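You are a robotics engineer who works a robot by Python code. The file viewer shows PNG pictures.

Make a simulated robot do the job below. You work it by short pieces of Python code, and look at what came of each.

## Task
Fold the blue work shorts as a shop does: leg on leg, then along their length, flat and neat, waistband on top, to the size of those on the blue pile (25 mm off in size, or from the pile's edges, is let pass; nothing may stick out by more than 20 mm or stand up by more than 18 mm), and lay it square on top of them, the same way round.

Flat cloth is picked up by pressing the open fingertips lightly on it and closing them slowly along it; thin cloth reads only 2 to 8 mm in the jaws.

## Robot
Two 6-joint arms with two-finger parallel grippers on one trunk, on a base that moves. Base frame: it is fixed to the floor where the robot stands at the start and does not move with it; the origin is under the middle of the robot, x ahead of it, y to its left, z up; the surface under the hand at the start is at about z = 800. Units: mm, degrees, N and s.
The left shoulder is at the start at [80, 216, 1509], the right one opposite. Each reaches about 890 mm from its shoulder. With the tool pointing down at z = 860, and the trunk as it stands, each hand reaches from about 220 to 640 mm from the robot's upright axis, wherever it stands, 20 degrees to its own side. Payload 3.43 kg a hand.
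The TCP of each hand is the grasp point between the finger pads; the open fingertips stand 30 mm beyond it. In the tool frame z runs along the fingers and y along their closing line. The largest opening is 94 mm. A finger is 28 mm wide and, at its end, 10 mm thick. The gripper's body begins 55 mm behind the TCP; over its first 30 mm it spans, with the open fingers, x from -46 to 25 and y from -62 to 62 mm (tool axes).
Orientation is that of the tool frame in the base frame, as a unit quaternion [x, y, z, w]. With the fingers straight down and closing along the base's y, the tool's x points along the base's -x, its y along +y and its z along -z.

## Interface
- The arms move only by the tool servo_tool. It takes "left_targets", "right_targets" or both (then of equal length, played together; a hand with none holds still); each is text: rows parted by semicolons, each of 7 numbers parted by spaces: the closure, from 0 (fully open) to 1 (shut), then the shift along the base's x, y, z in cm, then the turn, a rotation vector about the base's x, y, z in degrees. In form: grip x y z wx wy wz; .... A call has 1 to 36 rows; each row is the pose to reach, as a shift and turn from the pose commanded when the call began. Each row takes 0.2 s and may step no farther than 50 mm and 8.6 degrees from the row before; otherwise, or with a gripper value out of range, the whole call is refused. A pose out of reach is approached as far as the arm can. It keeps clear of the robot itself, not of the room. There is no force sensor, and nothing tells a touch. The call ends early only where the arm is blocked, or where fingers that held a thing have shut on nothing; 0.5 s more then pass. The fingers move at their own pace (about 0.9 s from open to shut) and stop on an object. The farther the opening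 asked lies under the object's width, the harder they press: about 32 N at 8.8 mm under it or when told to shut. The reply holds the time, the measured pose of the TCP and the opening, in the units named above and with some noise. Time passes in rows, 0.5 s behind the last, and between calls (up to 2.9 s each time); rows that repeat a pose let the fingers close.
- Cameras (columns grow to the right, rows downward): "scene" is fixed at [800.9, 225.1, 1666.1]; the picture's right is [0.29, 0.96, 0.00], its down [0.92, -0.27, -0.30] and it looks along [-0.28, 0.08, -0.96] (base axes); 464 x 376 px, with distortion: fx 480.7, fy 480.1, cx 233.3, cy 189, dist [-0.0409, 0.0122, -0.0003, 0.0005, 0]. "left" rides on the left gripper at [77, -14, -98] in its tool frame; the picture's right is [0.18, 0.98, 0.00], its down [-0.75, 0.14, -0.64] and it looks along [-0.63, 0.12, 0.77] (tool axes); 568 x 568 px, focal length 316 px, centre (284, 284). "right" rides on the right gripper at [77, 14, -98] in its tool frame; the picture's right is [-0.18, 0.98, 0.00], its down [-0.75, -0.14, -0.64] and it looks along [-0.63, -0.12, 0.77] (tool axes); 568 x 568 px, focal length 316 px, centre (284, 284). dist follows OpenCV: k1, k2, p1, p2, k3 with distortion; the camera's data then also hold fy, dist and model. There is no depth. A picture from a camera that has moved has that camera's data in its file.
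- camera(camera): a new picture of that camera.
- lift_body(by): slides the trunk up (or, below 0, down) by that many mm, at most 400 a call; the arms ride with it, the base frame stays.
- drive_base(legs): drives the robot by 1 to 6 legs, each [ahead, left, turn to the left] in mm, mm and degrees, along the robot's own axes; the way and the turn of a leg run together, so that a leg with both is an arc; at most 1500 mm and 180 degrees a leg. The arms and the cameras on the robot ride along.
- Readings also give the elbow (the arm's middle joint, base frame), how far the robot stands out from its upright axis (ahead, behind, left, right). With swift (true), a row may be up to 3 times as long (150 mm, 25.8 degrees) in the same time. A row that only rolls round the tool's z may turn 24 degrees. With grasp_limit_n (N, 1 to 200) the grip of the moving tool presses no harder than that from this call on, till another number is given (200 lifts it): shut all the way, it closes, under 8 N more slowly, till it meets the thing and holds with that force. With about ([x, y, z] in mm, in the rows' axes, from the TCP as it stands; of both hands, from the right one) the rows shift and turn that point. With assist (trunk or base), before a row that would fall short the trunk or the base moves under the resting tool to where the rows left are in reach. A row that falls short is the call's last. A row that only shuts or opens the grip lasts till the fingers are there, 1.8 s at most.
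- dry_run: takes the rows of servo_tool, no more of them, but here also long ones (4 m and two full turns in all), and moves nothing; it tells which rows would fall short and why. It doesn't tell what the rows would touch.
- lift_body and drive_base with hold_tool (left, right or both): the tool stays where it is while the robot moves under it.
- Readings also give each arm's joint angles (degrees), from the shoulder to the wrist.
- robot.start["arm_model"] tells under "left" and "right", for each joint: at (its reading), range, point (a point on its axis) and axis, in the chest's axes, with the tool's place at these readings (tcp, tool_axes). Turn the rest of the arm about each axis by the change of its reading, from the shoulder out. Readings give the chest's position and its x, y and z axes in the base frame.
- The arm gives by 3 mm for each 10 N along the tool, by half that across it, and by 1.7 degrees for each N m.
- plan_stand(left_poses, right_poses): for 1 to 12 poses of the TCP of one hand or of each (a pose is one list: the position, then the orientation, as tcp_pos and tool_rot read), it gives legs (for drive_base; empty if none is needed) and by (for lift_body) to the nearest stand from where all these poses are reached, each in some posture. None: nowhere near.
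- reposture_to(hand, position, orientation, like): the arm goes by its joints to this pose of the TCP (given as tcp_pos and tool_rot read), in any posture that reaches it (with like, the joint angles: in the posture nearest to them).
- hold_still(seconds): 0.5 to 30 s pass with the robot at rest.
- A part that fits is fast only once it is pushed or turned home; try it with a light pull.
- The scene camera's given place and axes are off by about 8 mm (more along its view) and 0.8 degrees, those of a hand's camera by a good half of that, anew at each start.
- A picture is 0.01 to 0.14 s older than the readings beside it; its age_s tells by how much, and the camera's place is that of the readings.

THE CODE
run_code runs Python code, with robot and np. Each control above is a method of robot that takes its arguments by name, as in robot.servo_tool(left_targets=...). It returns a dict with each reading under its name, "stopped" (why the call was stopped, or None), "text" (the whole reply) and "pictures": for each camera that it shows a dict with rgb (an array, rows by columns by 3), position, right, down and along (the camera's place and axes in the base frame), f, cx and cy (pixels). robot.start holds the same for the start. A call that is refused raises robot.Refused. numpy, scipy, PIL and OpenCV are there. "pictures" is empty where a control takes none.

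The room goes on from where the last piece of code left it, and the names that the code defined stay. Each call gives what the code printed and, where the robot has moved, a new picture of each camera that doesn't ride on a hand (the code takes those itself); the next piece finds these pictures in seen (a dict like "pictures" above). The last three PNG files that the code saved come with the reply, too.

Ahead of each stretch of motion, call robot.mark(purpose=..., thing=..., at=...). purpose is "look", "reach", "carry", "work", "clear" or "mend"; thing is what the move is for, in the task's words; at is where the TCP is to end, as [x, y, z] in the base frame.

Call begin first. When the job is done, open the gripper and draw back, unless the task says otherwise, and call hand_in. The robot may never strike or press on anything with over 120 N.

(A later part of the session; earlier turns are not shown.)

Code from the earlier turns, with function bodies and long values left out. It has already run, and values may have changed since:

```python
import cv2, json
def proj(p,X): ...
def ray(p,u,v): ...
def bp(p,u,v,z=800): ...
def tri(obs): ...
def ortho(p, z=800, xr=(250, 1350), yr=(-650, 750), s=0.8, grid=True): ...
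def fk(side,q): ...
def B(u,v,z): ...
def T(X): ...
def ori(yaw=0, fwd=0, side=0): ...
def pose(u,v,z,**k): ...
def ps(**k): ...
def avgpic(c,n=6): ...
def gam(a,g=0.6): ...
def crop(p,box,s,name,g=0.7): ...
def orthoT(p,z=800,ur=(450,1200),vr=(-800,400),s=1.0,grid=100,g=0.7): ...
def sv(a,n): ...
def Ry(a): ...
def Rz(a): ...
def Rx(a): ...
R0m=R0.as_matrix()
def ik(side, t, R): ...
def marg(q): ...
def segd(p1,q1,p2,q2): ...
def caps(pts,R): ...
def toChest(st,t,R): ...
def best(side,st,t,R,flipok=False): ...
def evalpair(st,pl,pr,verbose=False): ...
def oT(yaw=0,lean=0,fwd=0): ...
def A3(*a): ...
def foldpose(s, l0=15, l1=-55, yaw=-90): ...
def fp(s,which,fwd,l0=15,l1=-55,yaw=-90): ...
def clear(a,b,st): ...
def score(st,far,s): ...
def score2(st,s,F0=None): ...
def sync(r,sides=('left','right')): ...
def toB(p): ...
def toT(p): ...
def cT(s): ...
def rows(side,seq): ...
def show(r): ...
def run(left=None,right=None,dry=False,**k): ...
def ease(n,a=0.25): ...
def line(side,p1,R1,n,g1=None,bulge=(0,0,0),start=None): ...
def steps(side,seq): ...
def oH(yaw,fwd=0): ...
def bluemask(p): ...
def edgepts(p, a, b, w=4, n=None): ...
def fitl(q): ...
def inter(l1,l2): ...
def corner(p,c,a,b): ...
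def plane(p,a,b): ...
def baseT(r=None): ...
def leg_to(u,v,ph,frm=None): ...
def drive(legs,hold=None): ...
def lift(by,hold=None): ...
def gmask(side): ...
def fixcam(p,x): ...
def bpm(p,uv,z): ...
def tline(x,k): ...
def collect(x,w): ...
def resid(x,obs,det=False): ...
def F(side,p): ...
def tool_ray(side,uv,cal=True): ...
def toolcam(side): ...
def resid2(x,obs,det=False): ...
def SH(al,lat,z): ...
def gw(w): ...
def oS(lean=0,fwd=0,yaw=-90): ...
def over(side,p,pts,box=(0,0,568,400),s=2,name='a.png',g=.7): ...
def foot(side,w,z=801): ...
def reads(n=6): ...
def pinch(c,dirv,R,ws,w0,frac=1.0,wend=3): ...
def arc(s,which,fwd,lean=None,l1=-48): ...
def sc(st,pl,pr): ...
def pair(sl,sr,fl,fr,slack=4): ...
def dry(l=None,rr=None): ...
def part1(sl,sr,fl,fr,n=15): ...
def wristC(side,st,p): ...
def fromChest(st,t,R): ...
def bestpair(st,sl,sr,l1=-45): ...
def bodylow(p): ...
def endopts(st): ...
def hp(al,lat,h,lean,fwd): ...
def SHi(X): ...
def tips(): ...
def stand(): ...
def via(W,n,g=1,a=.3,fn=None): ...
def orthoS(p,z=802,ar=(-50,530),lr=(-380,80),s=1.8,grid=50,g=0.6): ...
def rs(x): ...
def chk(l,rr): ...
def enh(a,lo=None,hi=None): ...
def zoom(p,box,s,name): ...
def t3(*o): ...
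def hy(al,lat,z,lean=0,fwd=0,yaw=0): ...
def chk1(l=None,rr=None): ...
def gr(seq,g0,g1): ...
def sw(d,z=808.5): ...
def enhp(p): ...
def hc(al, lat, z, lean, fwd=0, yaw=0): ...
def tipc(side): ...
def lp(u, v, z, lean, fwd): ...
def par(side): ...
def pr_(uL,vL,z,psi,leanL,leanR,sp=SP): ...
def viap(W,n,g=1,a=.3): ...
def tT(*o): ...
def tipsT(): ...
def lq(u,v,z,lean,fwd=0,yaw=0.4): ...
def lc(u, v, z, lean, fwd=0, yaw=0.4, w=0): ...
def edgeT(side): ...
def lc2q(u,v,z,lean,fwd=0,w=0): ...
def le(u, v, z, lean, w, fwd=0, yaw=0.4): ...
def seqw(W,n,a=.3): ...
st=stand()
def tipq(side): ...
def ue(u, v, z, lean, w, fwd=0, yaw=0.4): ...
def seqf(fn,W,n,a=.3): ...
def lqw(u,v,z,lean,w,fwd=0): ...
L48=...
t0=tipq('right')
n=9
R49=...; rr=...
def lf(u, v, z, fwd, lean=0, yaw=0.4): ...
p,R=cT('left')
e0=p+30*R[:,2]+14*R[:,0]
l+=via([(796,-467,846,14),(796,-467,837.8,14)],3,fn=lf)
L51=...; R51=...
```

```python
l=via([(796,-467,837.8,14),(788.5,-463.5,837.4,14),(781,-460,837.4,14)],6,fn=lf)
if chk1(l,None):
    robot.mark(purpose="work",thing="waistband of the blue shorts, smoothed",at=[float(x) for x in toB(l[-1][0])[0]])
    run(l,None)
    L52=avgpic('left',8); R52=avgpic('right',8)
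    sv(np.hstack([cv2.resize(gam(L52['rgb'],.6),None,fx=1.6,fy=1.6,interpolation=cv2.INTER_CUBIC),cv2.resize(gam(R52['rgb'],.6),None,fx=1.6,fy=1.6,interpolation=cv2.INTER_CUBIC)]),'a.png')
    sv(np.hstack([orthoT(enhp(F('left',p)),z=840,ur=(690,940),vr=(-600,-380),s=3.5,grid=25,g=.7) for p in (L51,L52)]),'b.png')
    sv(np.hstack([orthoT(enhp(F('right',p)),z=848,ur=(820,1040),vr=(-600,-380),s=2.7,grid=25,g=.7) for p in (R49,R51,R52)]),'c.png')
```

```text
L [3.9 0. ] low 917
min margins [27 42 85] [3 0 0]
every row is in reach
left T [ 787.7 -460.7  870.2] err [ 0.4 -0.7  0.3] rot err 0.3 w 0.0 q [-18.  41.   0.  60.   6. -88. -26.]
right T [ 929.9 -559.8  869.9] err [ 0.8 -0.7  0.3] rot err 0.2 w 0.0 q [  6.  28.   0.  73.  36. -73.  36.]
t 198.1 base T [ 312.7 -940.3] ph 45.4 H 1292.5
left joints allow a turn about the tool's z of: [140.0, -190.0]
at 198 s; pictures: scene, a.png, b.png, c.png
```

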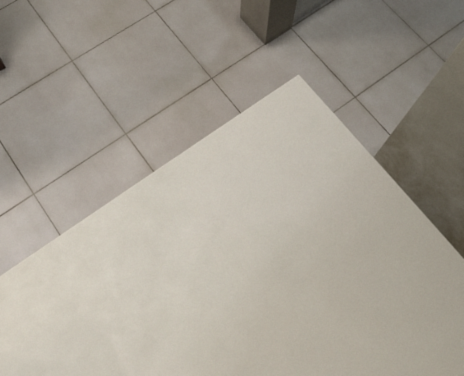

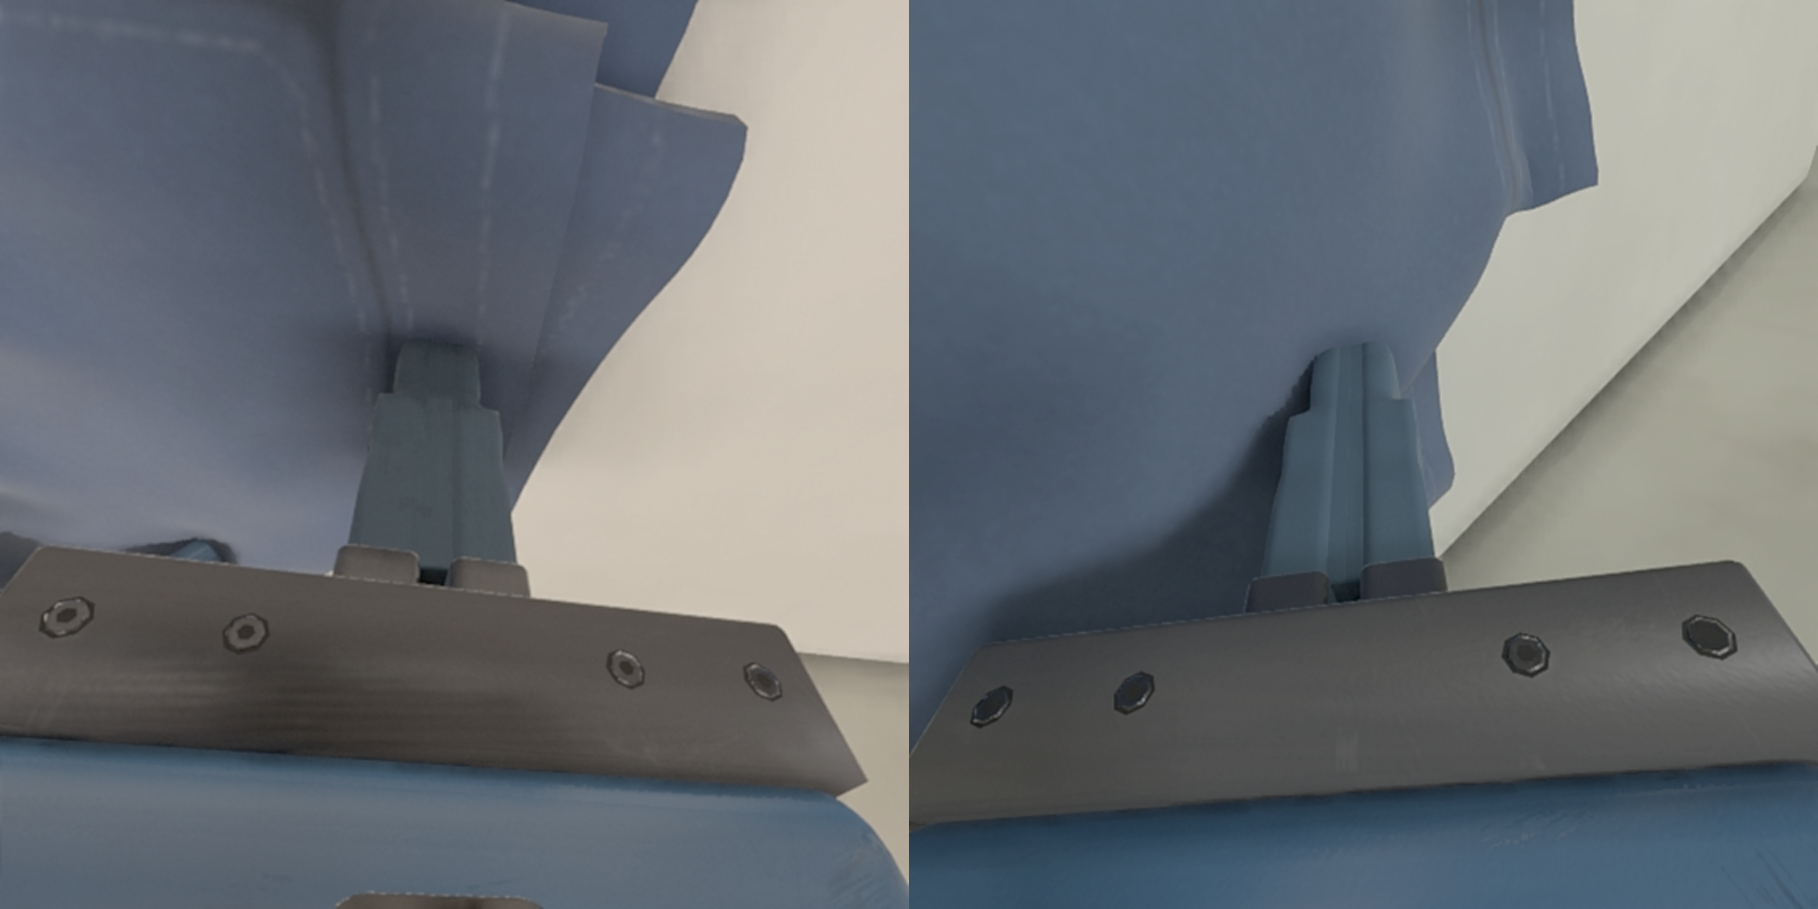

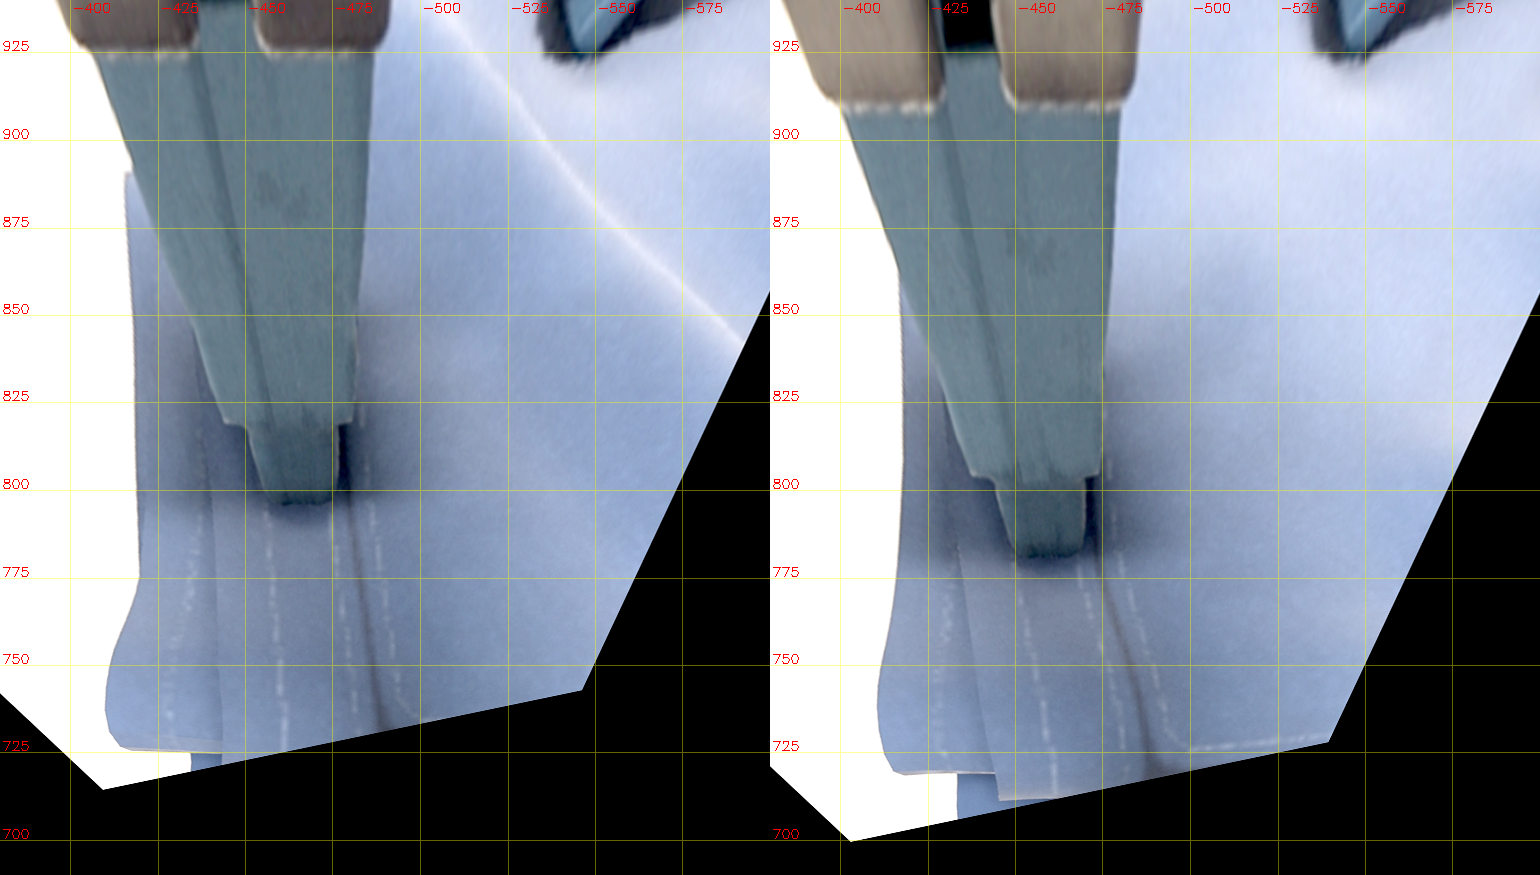

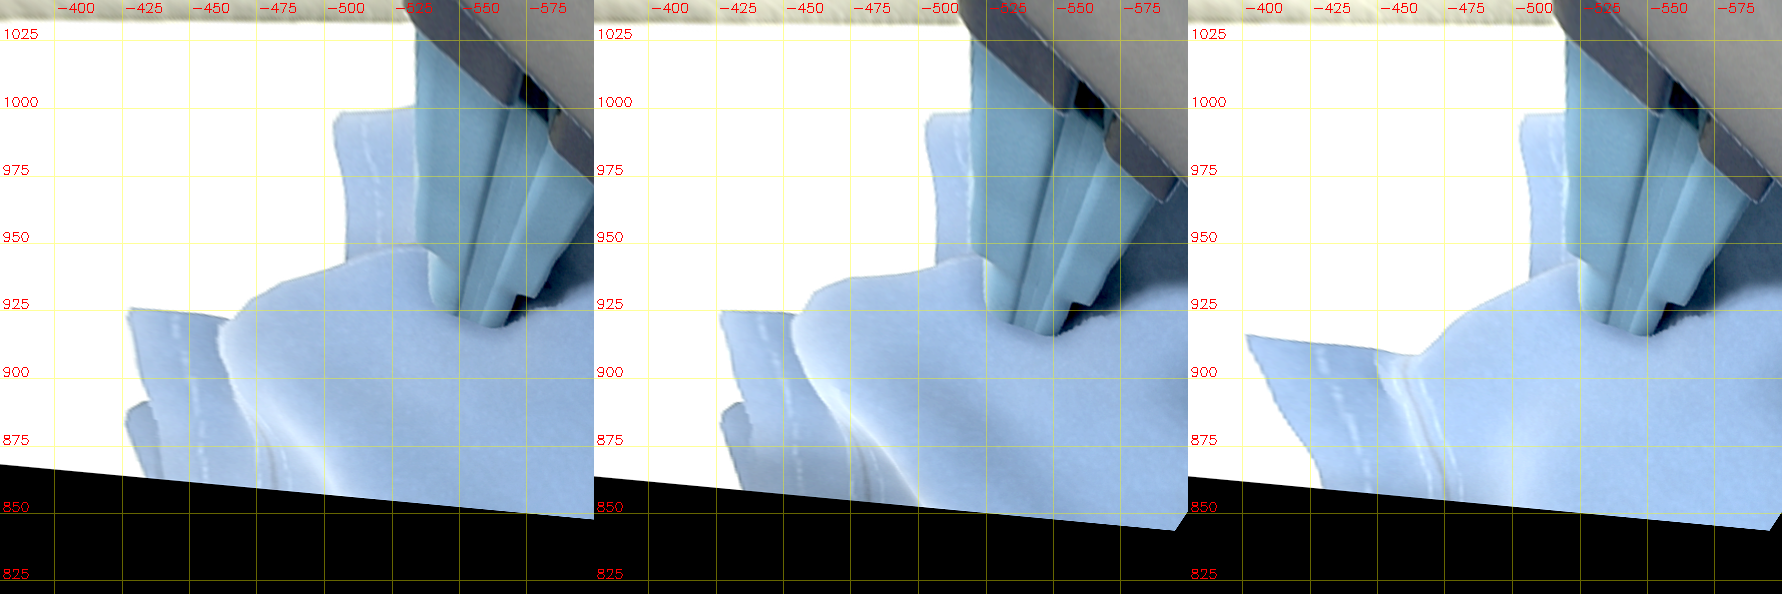

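```python
pl=lq(770,-365,925,0,13)
for u,v,z,lean,fwd in ((790,-670,930,-35,10),(780,-670,920,-35,15),(790,-650,930,-42,10),(770,-680,900,-35,20),(800,-680,940,-32,10),(790,-700,900,-30,15)):
    p=lq(u,v,z,lean,fwd); print((u,v,z,lean,fwd),sc(st,pl,p),np.round(p[0]+p[1]@A3(77,14,-98)))
```

```text
(790, -670, 930, -35, 10) (18, 16, 74) [ 692. -724. 1030.]
(780, -670, 920, -35, 15) (18, 17, 70) [ 673. -719. 1013.]
(790, -650, 930, -42, 10) (18, 20, 72) [ 692. -716. 1023.]
(770, -680, 900, -35, 20) (18, 16, 68) [ 654. -723.  985.]
(800, -680, 940, -32, 10) (18, 10, 77) [ 702. -729. 1043.]
(790, -700, 900, -30, 15) (18, 17, 69) [ 683. -740.  997.]
at 198 s; pictures: none, as the robot has not moved
```

```python
n=12
t0=tipq('right'); t1=tipq('left')
rr=via([(*t0,-45,0),(926,-540,882,-45,0),(872,-600,916,-40,5),(790,-672,932,-35,10)],n,fn=lq)
rr=[(p,1-np.clip((i-4)/6,0,1)) for i,(p,_) in enumerate(rr)]
l=via([(*t1,0,14),(t1[0],t1[1]+2,870,0,14),(783,-420,905,0,13.5),(770,-365,925,0,13)],n,fn=lq)
print([np.round(x[0][0]+30*x[0][1][:,2],1) for x in l[:5]],[np.round(x[0][0]+30*x[0][1][:,2],1) for x in rr[:5]])
if chk1(l,rr):
    robot.mark(purpose="clear",thing="folded blue shorts",at=[float(x) for x in toB(rr[-1][0])[0]])
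    run(l,rr)
    L53=avgpic('left',16); R53=avgpic('right',16)
    sv(np.hstack([cv2.resize(gam(L53['rgb'],.6),None,fx=1.6,fy=1.6,interpolation=cv2.INTER_CUBIC),cv2.resize(gam(R53['rgb'],.6),None,fx=1.6,fy=1.6,interpolation=cv2.INTER_CUBIC)]),'a.png')
    sv(np.hstack([orthoT(F('left',L53),z=842,ur=(680,1050),vr=(-730,-380),s=2.6,grid=25,g=.55),orthoT(F('right',R53),z=842,ur=(680,1050),vr=(-730,-380),s=2.6,grid=25,g=.55)]),'b.png')
    print(T(F('left',L53)['position']),T(F('right',R53)['position']))
```

```text
[array([ 794.7, -460.2,  842.1]), array([ 795.2, -461.1,  846.1]), array([ 795.7, -462. ,  852.9]), array([ 795.5, -460.9,  863. ]), array([ 793.6, -454.7,  875. ])] [array([ 929.4, -537.3,  850. ]), array([ 930.6, -535.5,  854.8]), array([ 931.8, -533.6,  862.9]), array([ 930.2, -535.2,  874.4]), array([ 921.5, -545.3,  887.2])]
L [21.3  0.2] low 919
R [38.6  2.9] low 866
min margins [18 15 74] [ 6 11 10]
every row is in reach
left T [ 763.8 -365.2  953.7] err [ 0.5 -0.2 -0.5] rot err 0.4 w 0.0 q [ -9.  51.   0.  57.   7. -97. -34.]
right T [ 785.5 -689.2  955.6] err [ 0.6 -0.3 -0.6] rot err 0.2 w 94.0 q [  0.   4.   0. 129.  16. -99.  55.]
t 201.0 base T [ 312.7 -940.3] ph 45.4 H 1292.5
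left joints allow a turn about the tool's z of: [130.0, -200.0]
right joints allow a turn about the tool's z of: [110.0, -220.0]
[ 669.4 -374.7 1027. ] [ 697.7 -723.8 1026.5]
at 201 s; pictures: scene, a.png, b.png
```

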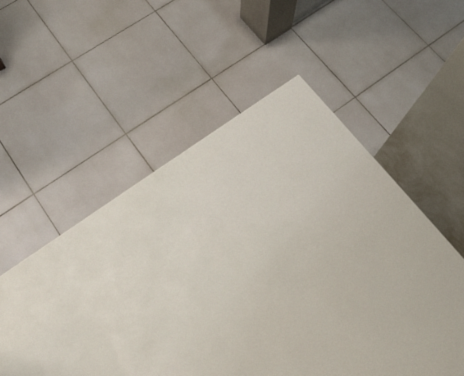

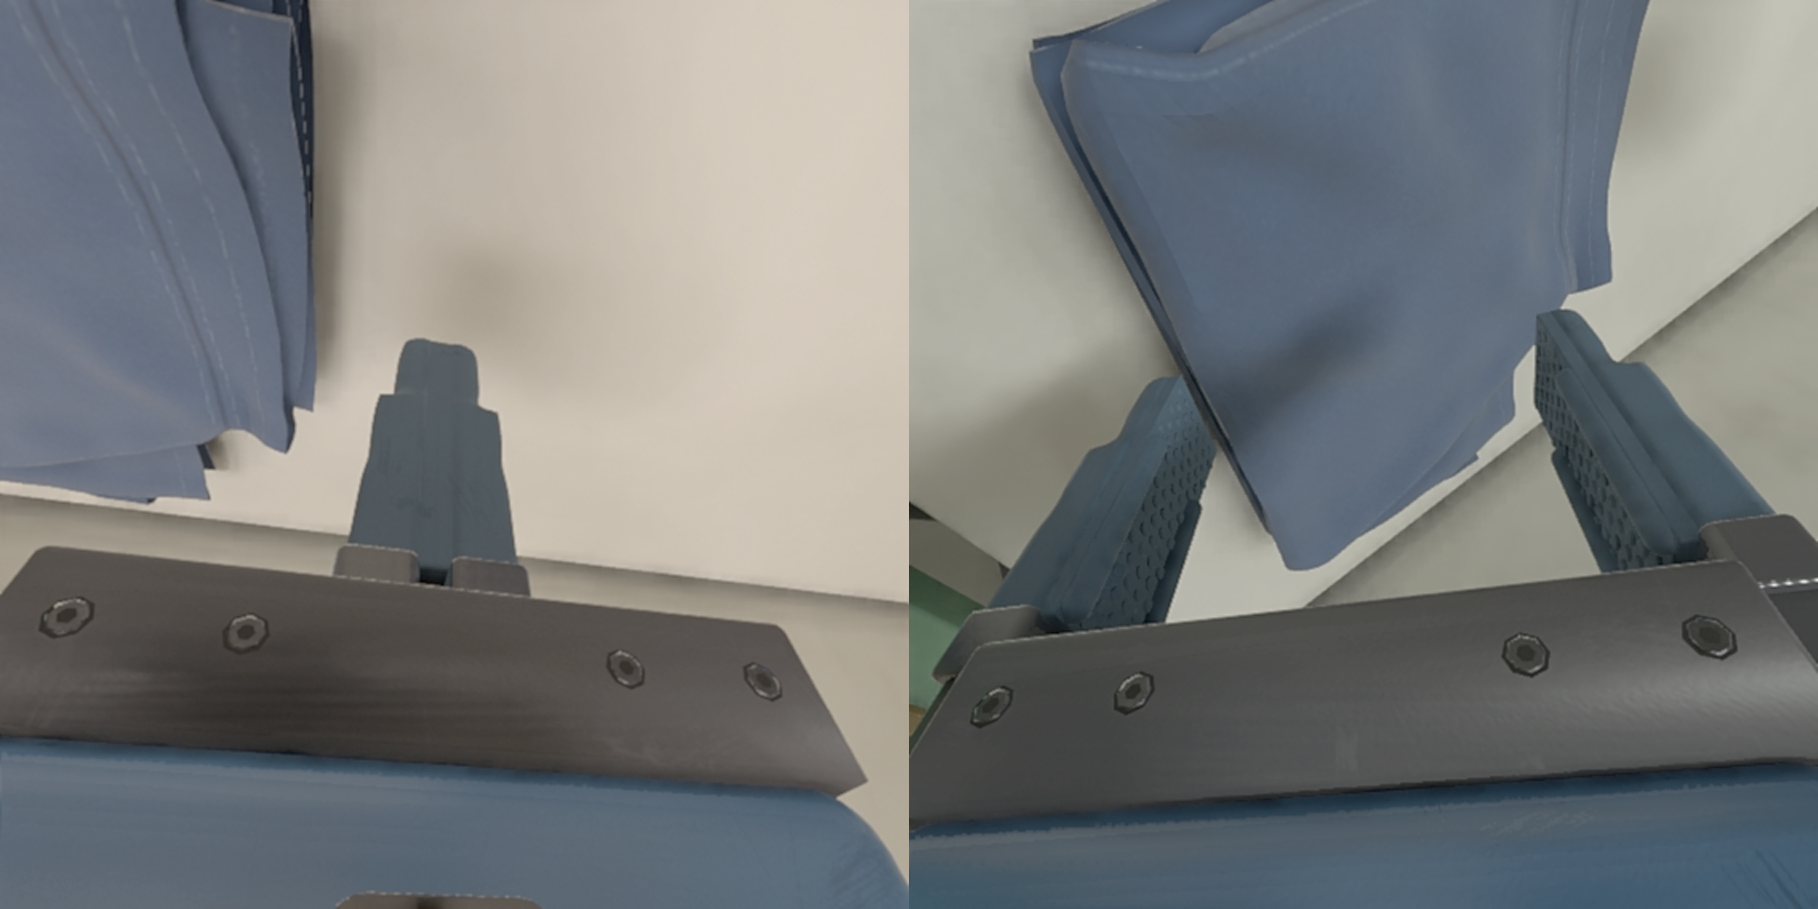

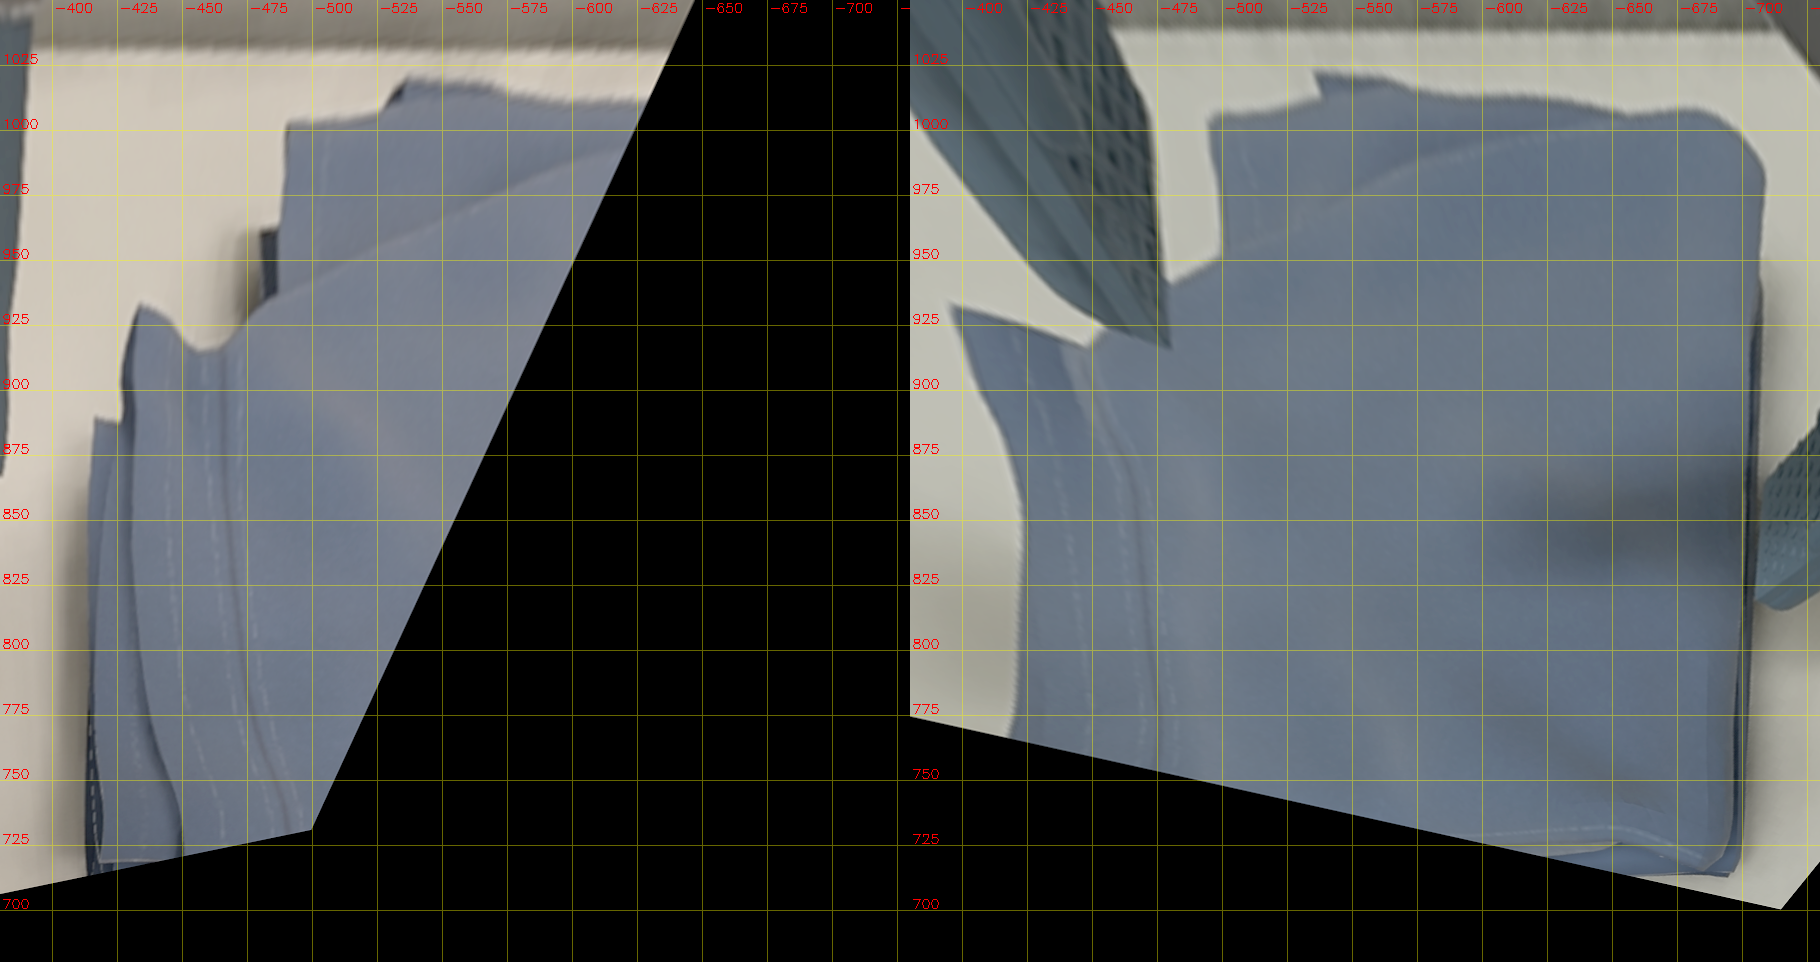

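```python
print('tab',tT(('left',L53,180,283),('right',R53,439.5,175)))
print('hem in',tT(('left',L53,131,311.5),('right',R53,379,261)))
print('hem out',tT(('left',L53,93.5,315),('right',R53,356,287)))
crop(L53,(0,230,220,330),7,'a.png',g=.5)
crop(R53,(200,150,460,370),5,'b.png',g=.5)
LP=[lq(893,-445,836,0,0),lq(893,-445,875,0,0),lq(725,-445,840,0,10),lq(770,-365,925,0,13)]
RP=[lc(965,-670,841,-30),lc(930,-555,841,-45),lc(740,-665,841,-30,10),lq(790,-672,932,-35,10)]
res=[]
for v0 in (-780,-820,-860,-900):
  for ph in (20,28,36,45.4):
   for H in (1292,):
    s_=(313,v0,ph,H)
    ml=[(lambda b:-99 if b is None else int(b[0]))(best('left',s_,*p)) for p in LP]
    mr=[(lambda b:-99 if b is None else int(b[0]))(best('right',s_,*p)) for p in RP]
    res.append((min(ml+mr),s_,ml,mr))
res.sort(key=lambda x:-x[0])
for r in res[:10]: print(r)
```

```text
tab (array([ 908.7, -427. ,  859.3]), [array([-0.1,  0.9]), array([-0.5, -0.6])])
hem in (array([1007.4, -492.4,  839.5]), [array([-0.2,  1.2]), array([-0.7, -0.8])])
hem out (array([1021.7, -535.8,  841.6]), [array([-0.1,  0.8]), array([-0.5, -0.5])])
(2, (313, -860, 28, 1292), [5, 13, 6, 2], [23, 40, 26, 14])
(1, (313, -900, 20, 1292), [16, 14, 5, 1], [32, 19, 24, 18])
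(0, (313, -780, 28, 1292), [17, 14, 5, 0], [17, 32, 18, 9])
(0, (313, -820, 28, 1292), [11, 16, 5, 0], [20, 36, 22, 12])
(0, (313, -860, 20, 1292), [18, 11, 4, 0], [27, 33, 26, 16])
(-2, (313, -820, 20, 1292), [15, 9, 4, -2], [24, 40, 25, 13])
(-3, (313, -780, 20, 1292), [14, 7, 3, -3], [20, 35, 23, 10])
(-99, (313, -780, 36, 1292), [-99, 4, 7, 2], [14, 29, 14, 8])
(-99, (313, -780, 45.4, 1292), [-99, -99, 10, 7], [10, 26, 9, 4])
(-99, (313, -820, 36, 1292), [-99, -99, 8, 4], [17, 33, 17, 10])
at 201 s; pictures: a.png, b.png
```

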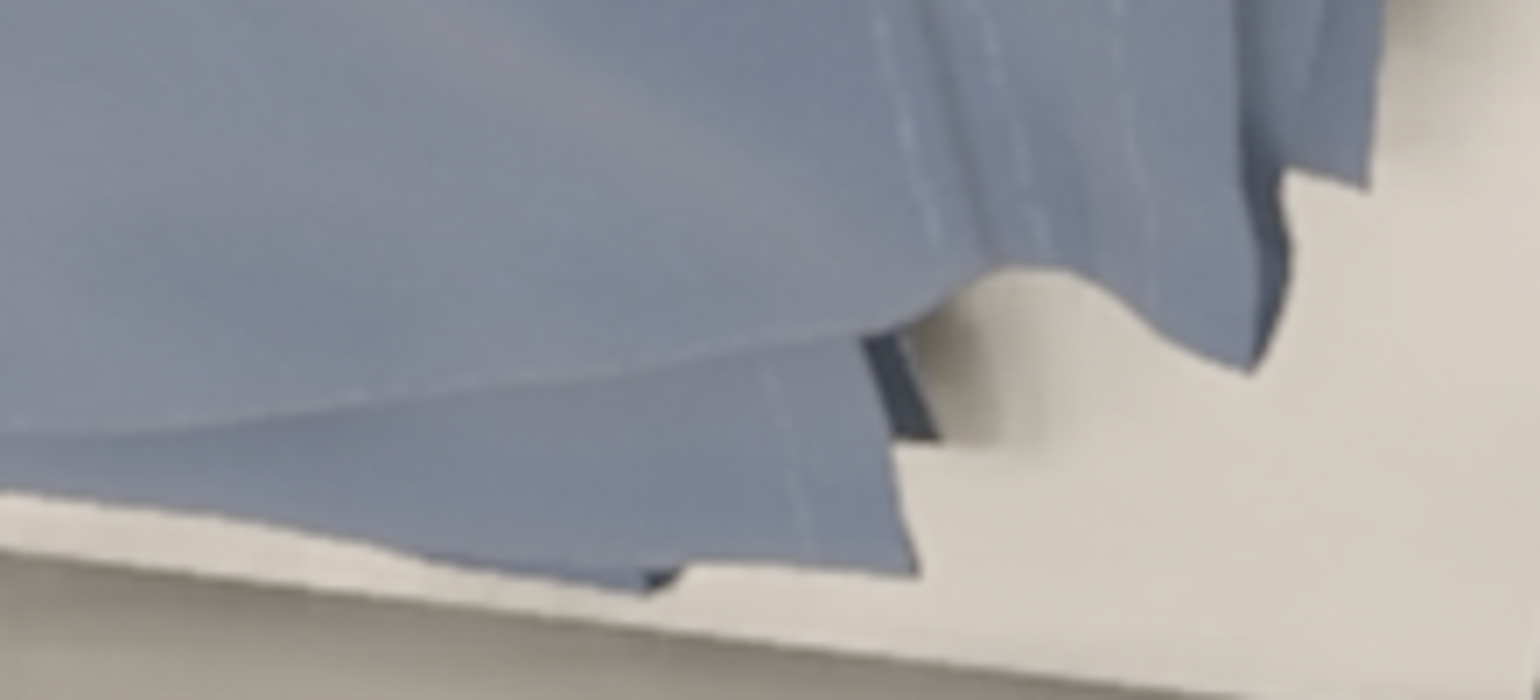

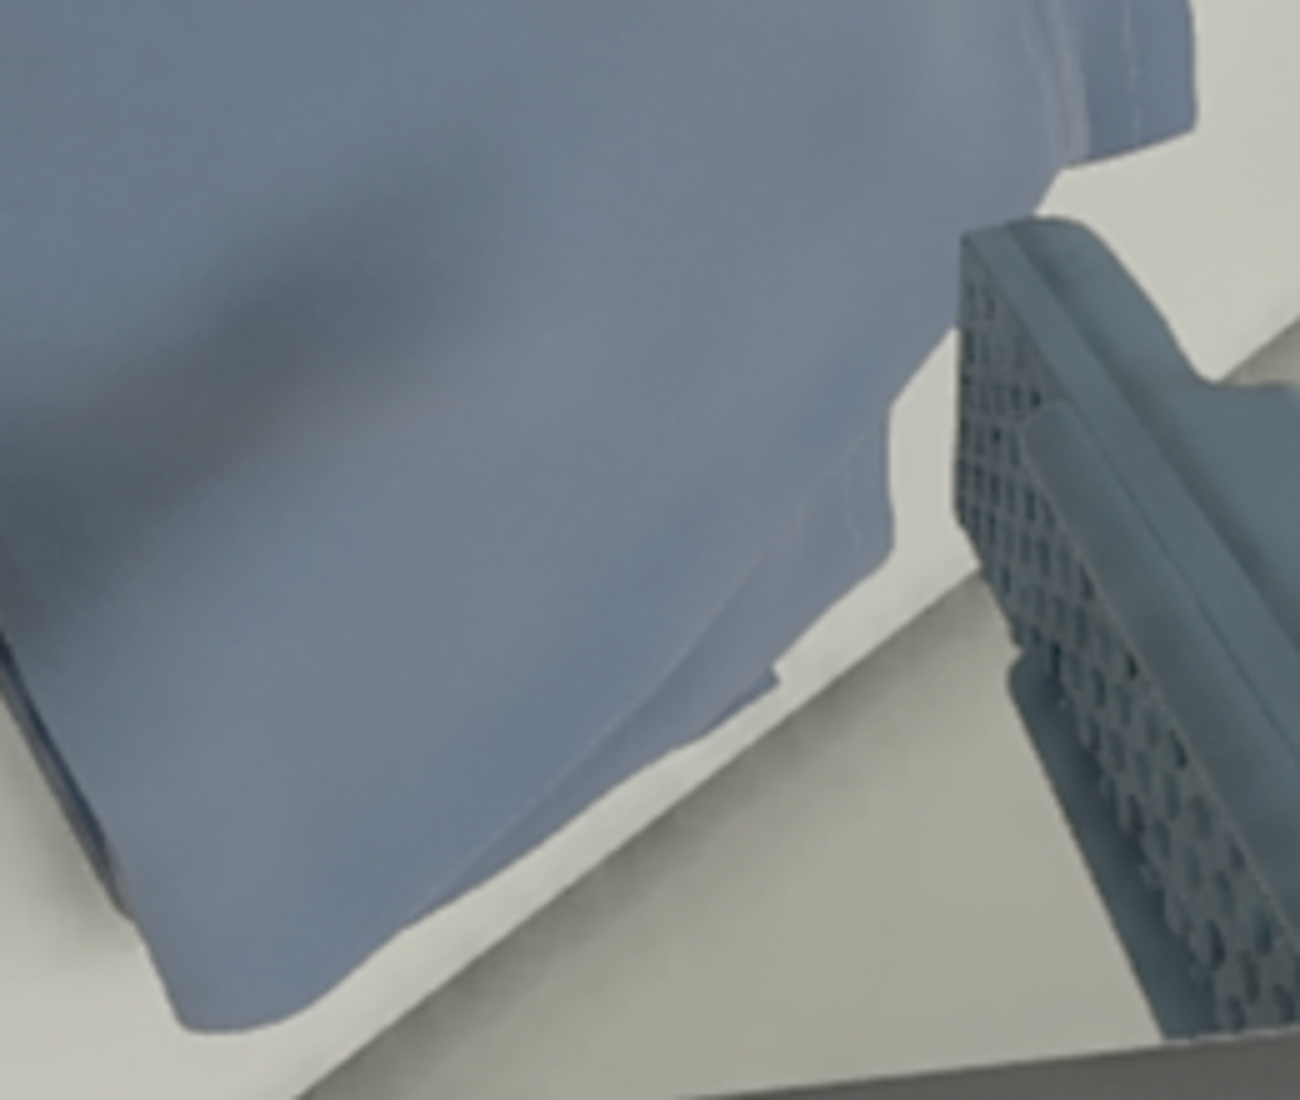

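```python
print('valley',tT(('left',L53,146,268.5),('right',R53,414,183.6)))
leg=leg_to(313,-830,26); print(leg)
robot.mark(purpose="reach",thing="raised waistband corner of the blue shorts",at=[float(x) for x in B(930,-440,955)])
r=drive([leg])
tipsT()
L54=avgpic('left',8); R54=avgpic('right',8)
sv(np.hstack([cv2.resize(gam(L54['rgb'],.6),None,fx=1.6,fy=1.6,interpolation=cv2.INTER_CUBIC),cv2.resize(gam(R54['rgb'],.6),None,fx=1.6,fy=1.6,interpolation=cv2.INTER_CUBIC)]),'a.png')
sv(np.hstack([orthoT(F('left',L54),z=842,ur=(760,1050),vr=(-730,-380),s=2.6,grid=25,g=.55),orthoT(F('right',R54),z=842,ur=(760,1050),vr=(-730,-380),s=2.6,grid=25,g=.55)]),'b.png')
print(T(F('left',L54)['position']),T(F('right',R54)['position']))
```

```text
valley (array([ 906.3, -458.3,  850.6]), [array([-0.1,  1.1]), array([-0.5, -0.7])])
[64.9, 89.8, -19.4]
left T [ 929.4 -436.7  953. ] err [166.2 -71.6  -1.2] rot err 19.3 w 0.0 q [ -9.  51.   0.  57.   7. -97. -34.]
right T [ 842.9 -749.2  955.2] err [ 58.  -60.2  -1. ] rot err 19.3 w 94.0 q [  0.   4.   0. 128.  16. -99.  55.]
t 202.9 base T [ 316.  -827.4] ph 26.0 H 1292.5
stands out: [770.0, 400.0, 380.0, 340.0]
left tip T [ 935.9 -438.7  923.8]
right tip T [ 853.3 -734.8  931. ]
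[ 836.8 -414.1 1026.4] [ 748.9 -752.3 1026.1]
at 203 s; pictures: scene, a.png, b.png
```

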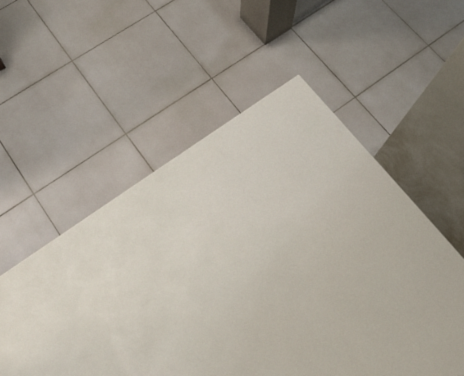

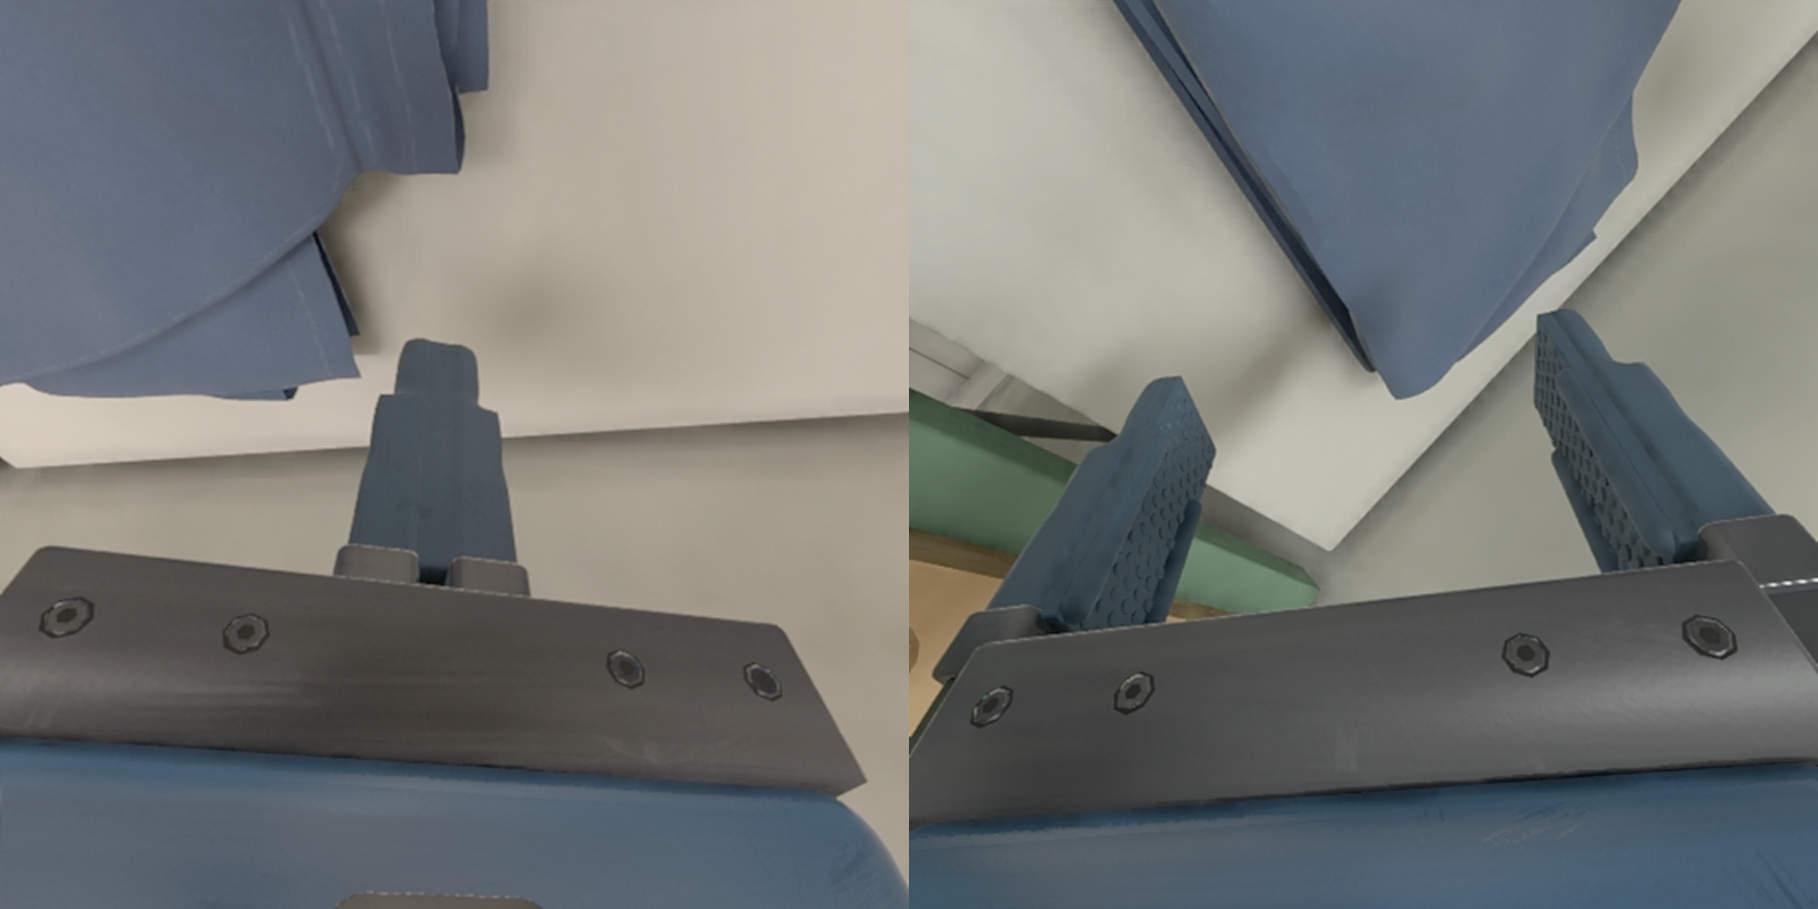

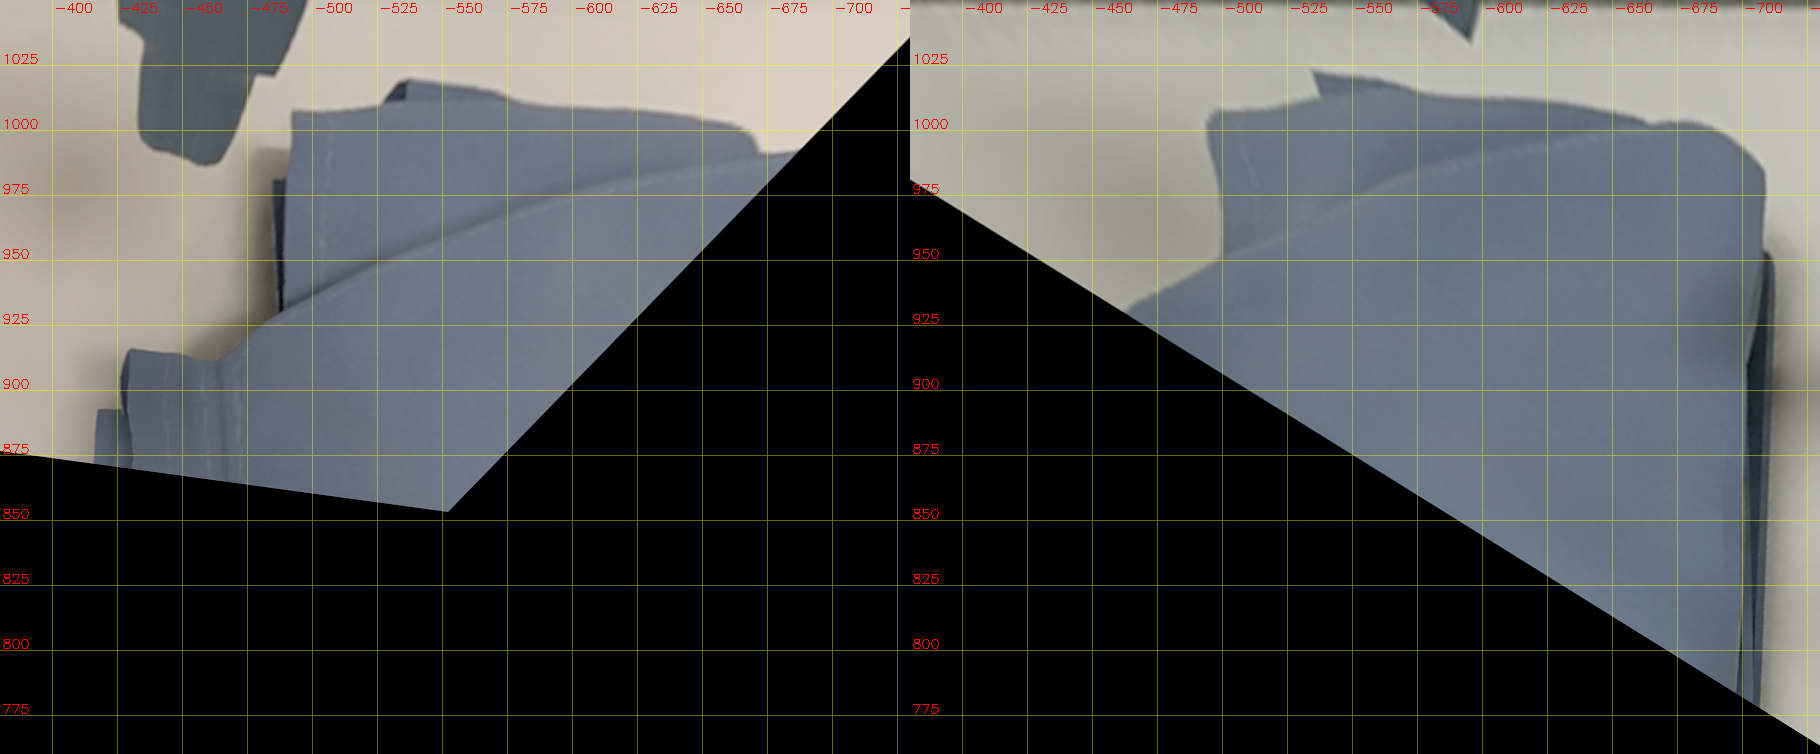

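```python
L54=avgpic('left',20); R54=avgpic('right',20)
def hp_(im):
    g=cv2.cvtColor(im,cv2.COLOR_RGB2GRAY).astype(np.float32); g=np.log(g+5)
    d=cv2.GaussianBlur(g,(0,0),1.5)-cv2.GaussianBlur(g,(0,0),9)
    return np.clip(128+d*2200,0,255).astype(np.uint8)
rowsI=[]
for z in (844,850,856):
    ims=[hp_(orthoT(F(s,p),z=z,ur=(880,1030),vr=(-730,-400),s=3,grid=0,g=1)) for s,p in (('left',L54),('right',R53),('right',R54))]
    rowsI.append(np.dstack([ims[0],ims[1],ims[1]]))
im=np.vstack(rowsI)
for k in range(3):
    for v in range(-700,-400,50): cv2.putText(im,str(v),(int((-400-v)*3),k*450+440),0,.5,(255,255,0),1)
sv(im,'a.png')
o=[hp_(orthoT(F(s,p),z=842,ur=(890,1030),vr=(-730,-400),s=3.4,grid=0,g=1)) for s,p in (('left',L54),('right',R53),('right',R54))]
o=[np.ascontiguousarray(np.dstack([x]*3)) for x in o]
for x in o:
    for v in range(-725,-400,25):
        for u in range(900,1030,25): cv2.drawMarker(x,(int((-400-v)*3.4),int((1030-u)*3.4)),(255,255,0),cv2.MARKER_CROSS,5)
        cv2.putText(x,str(v),(int((-400-v)*3.4)-15,470),0,.4,(255,0,0),1)
    for u in range(900,1030,25): cv2.putText(x,str(u),(2,int((1030-u)*3.4)+4),0,.4,(255,0,0),1)
sv(np.vstack(o),'b.png')
```

```text
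at 203 s; pictures: a.png, b.png
```

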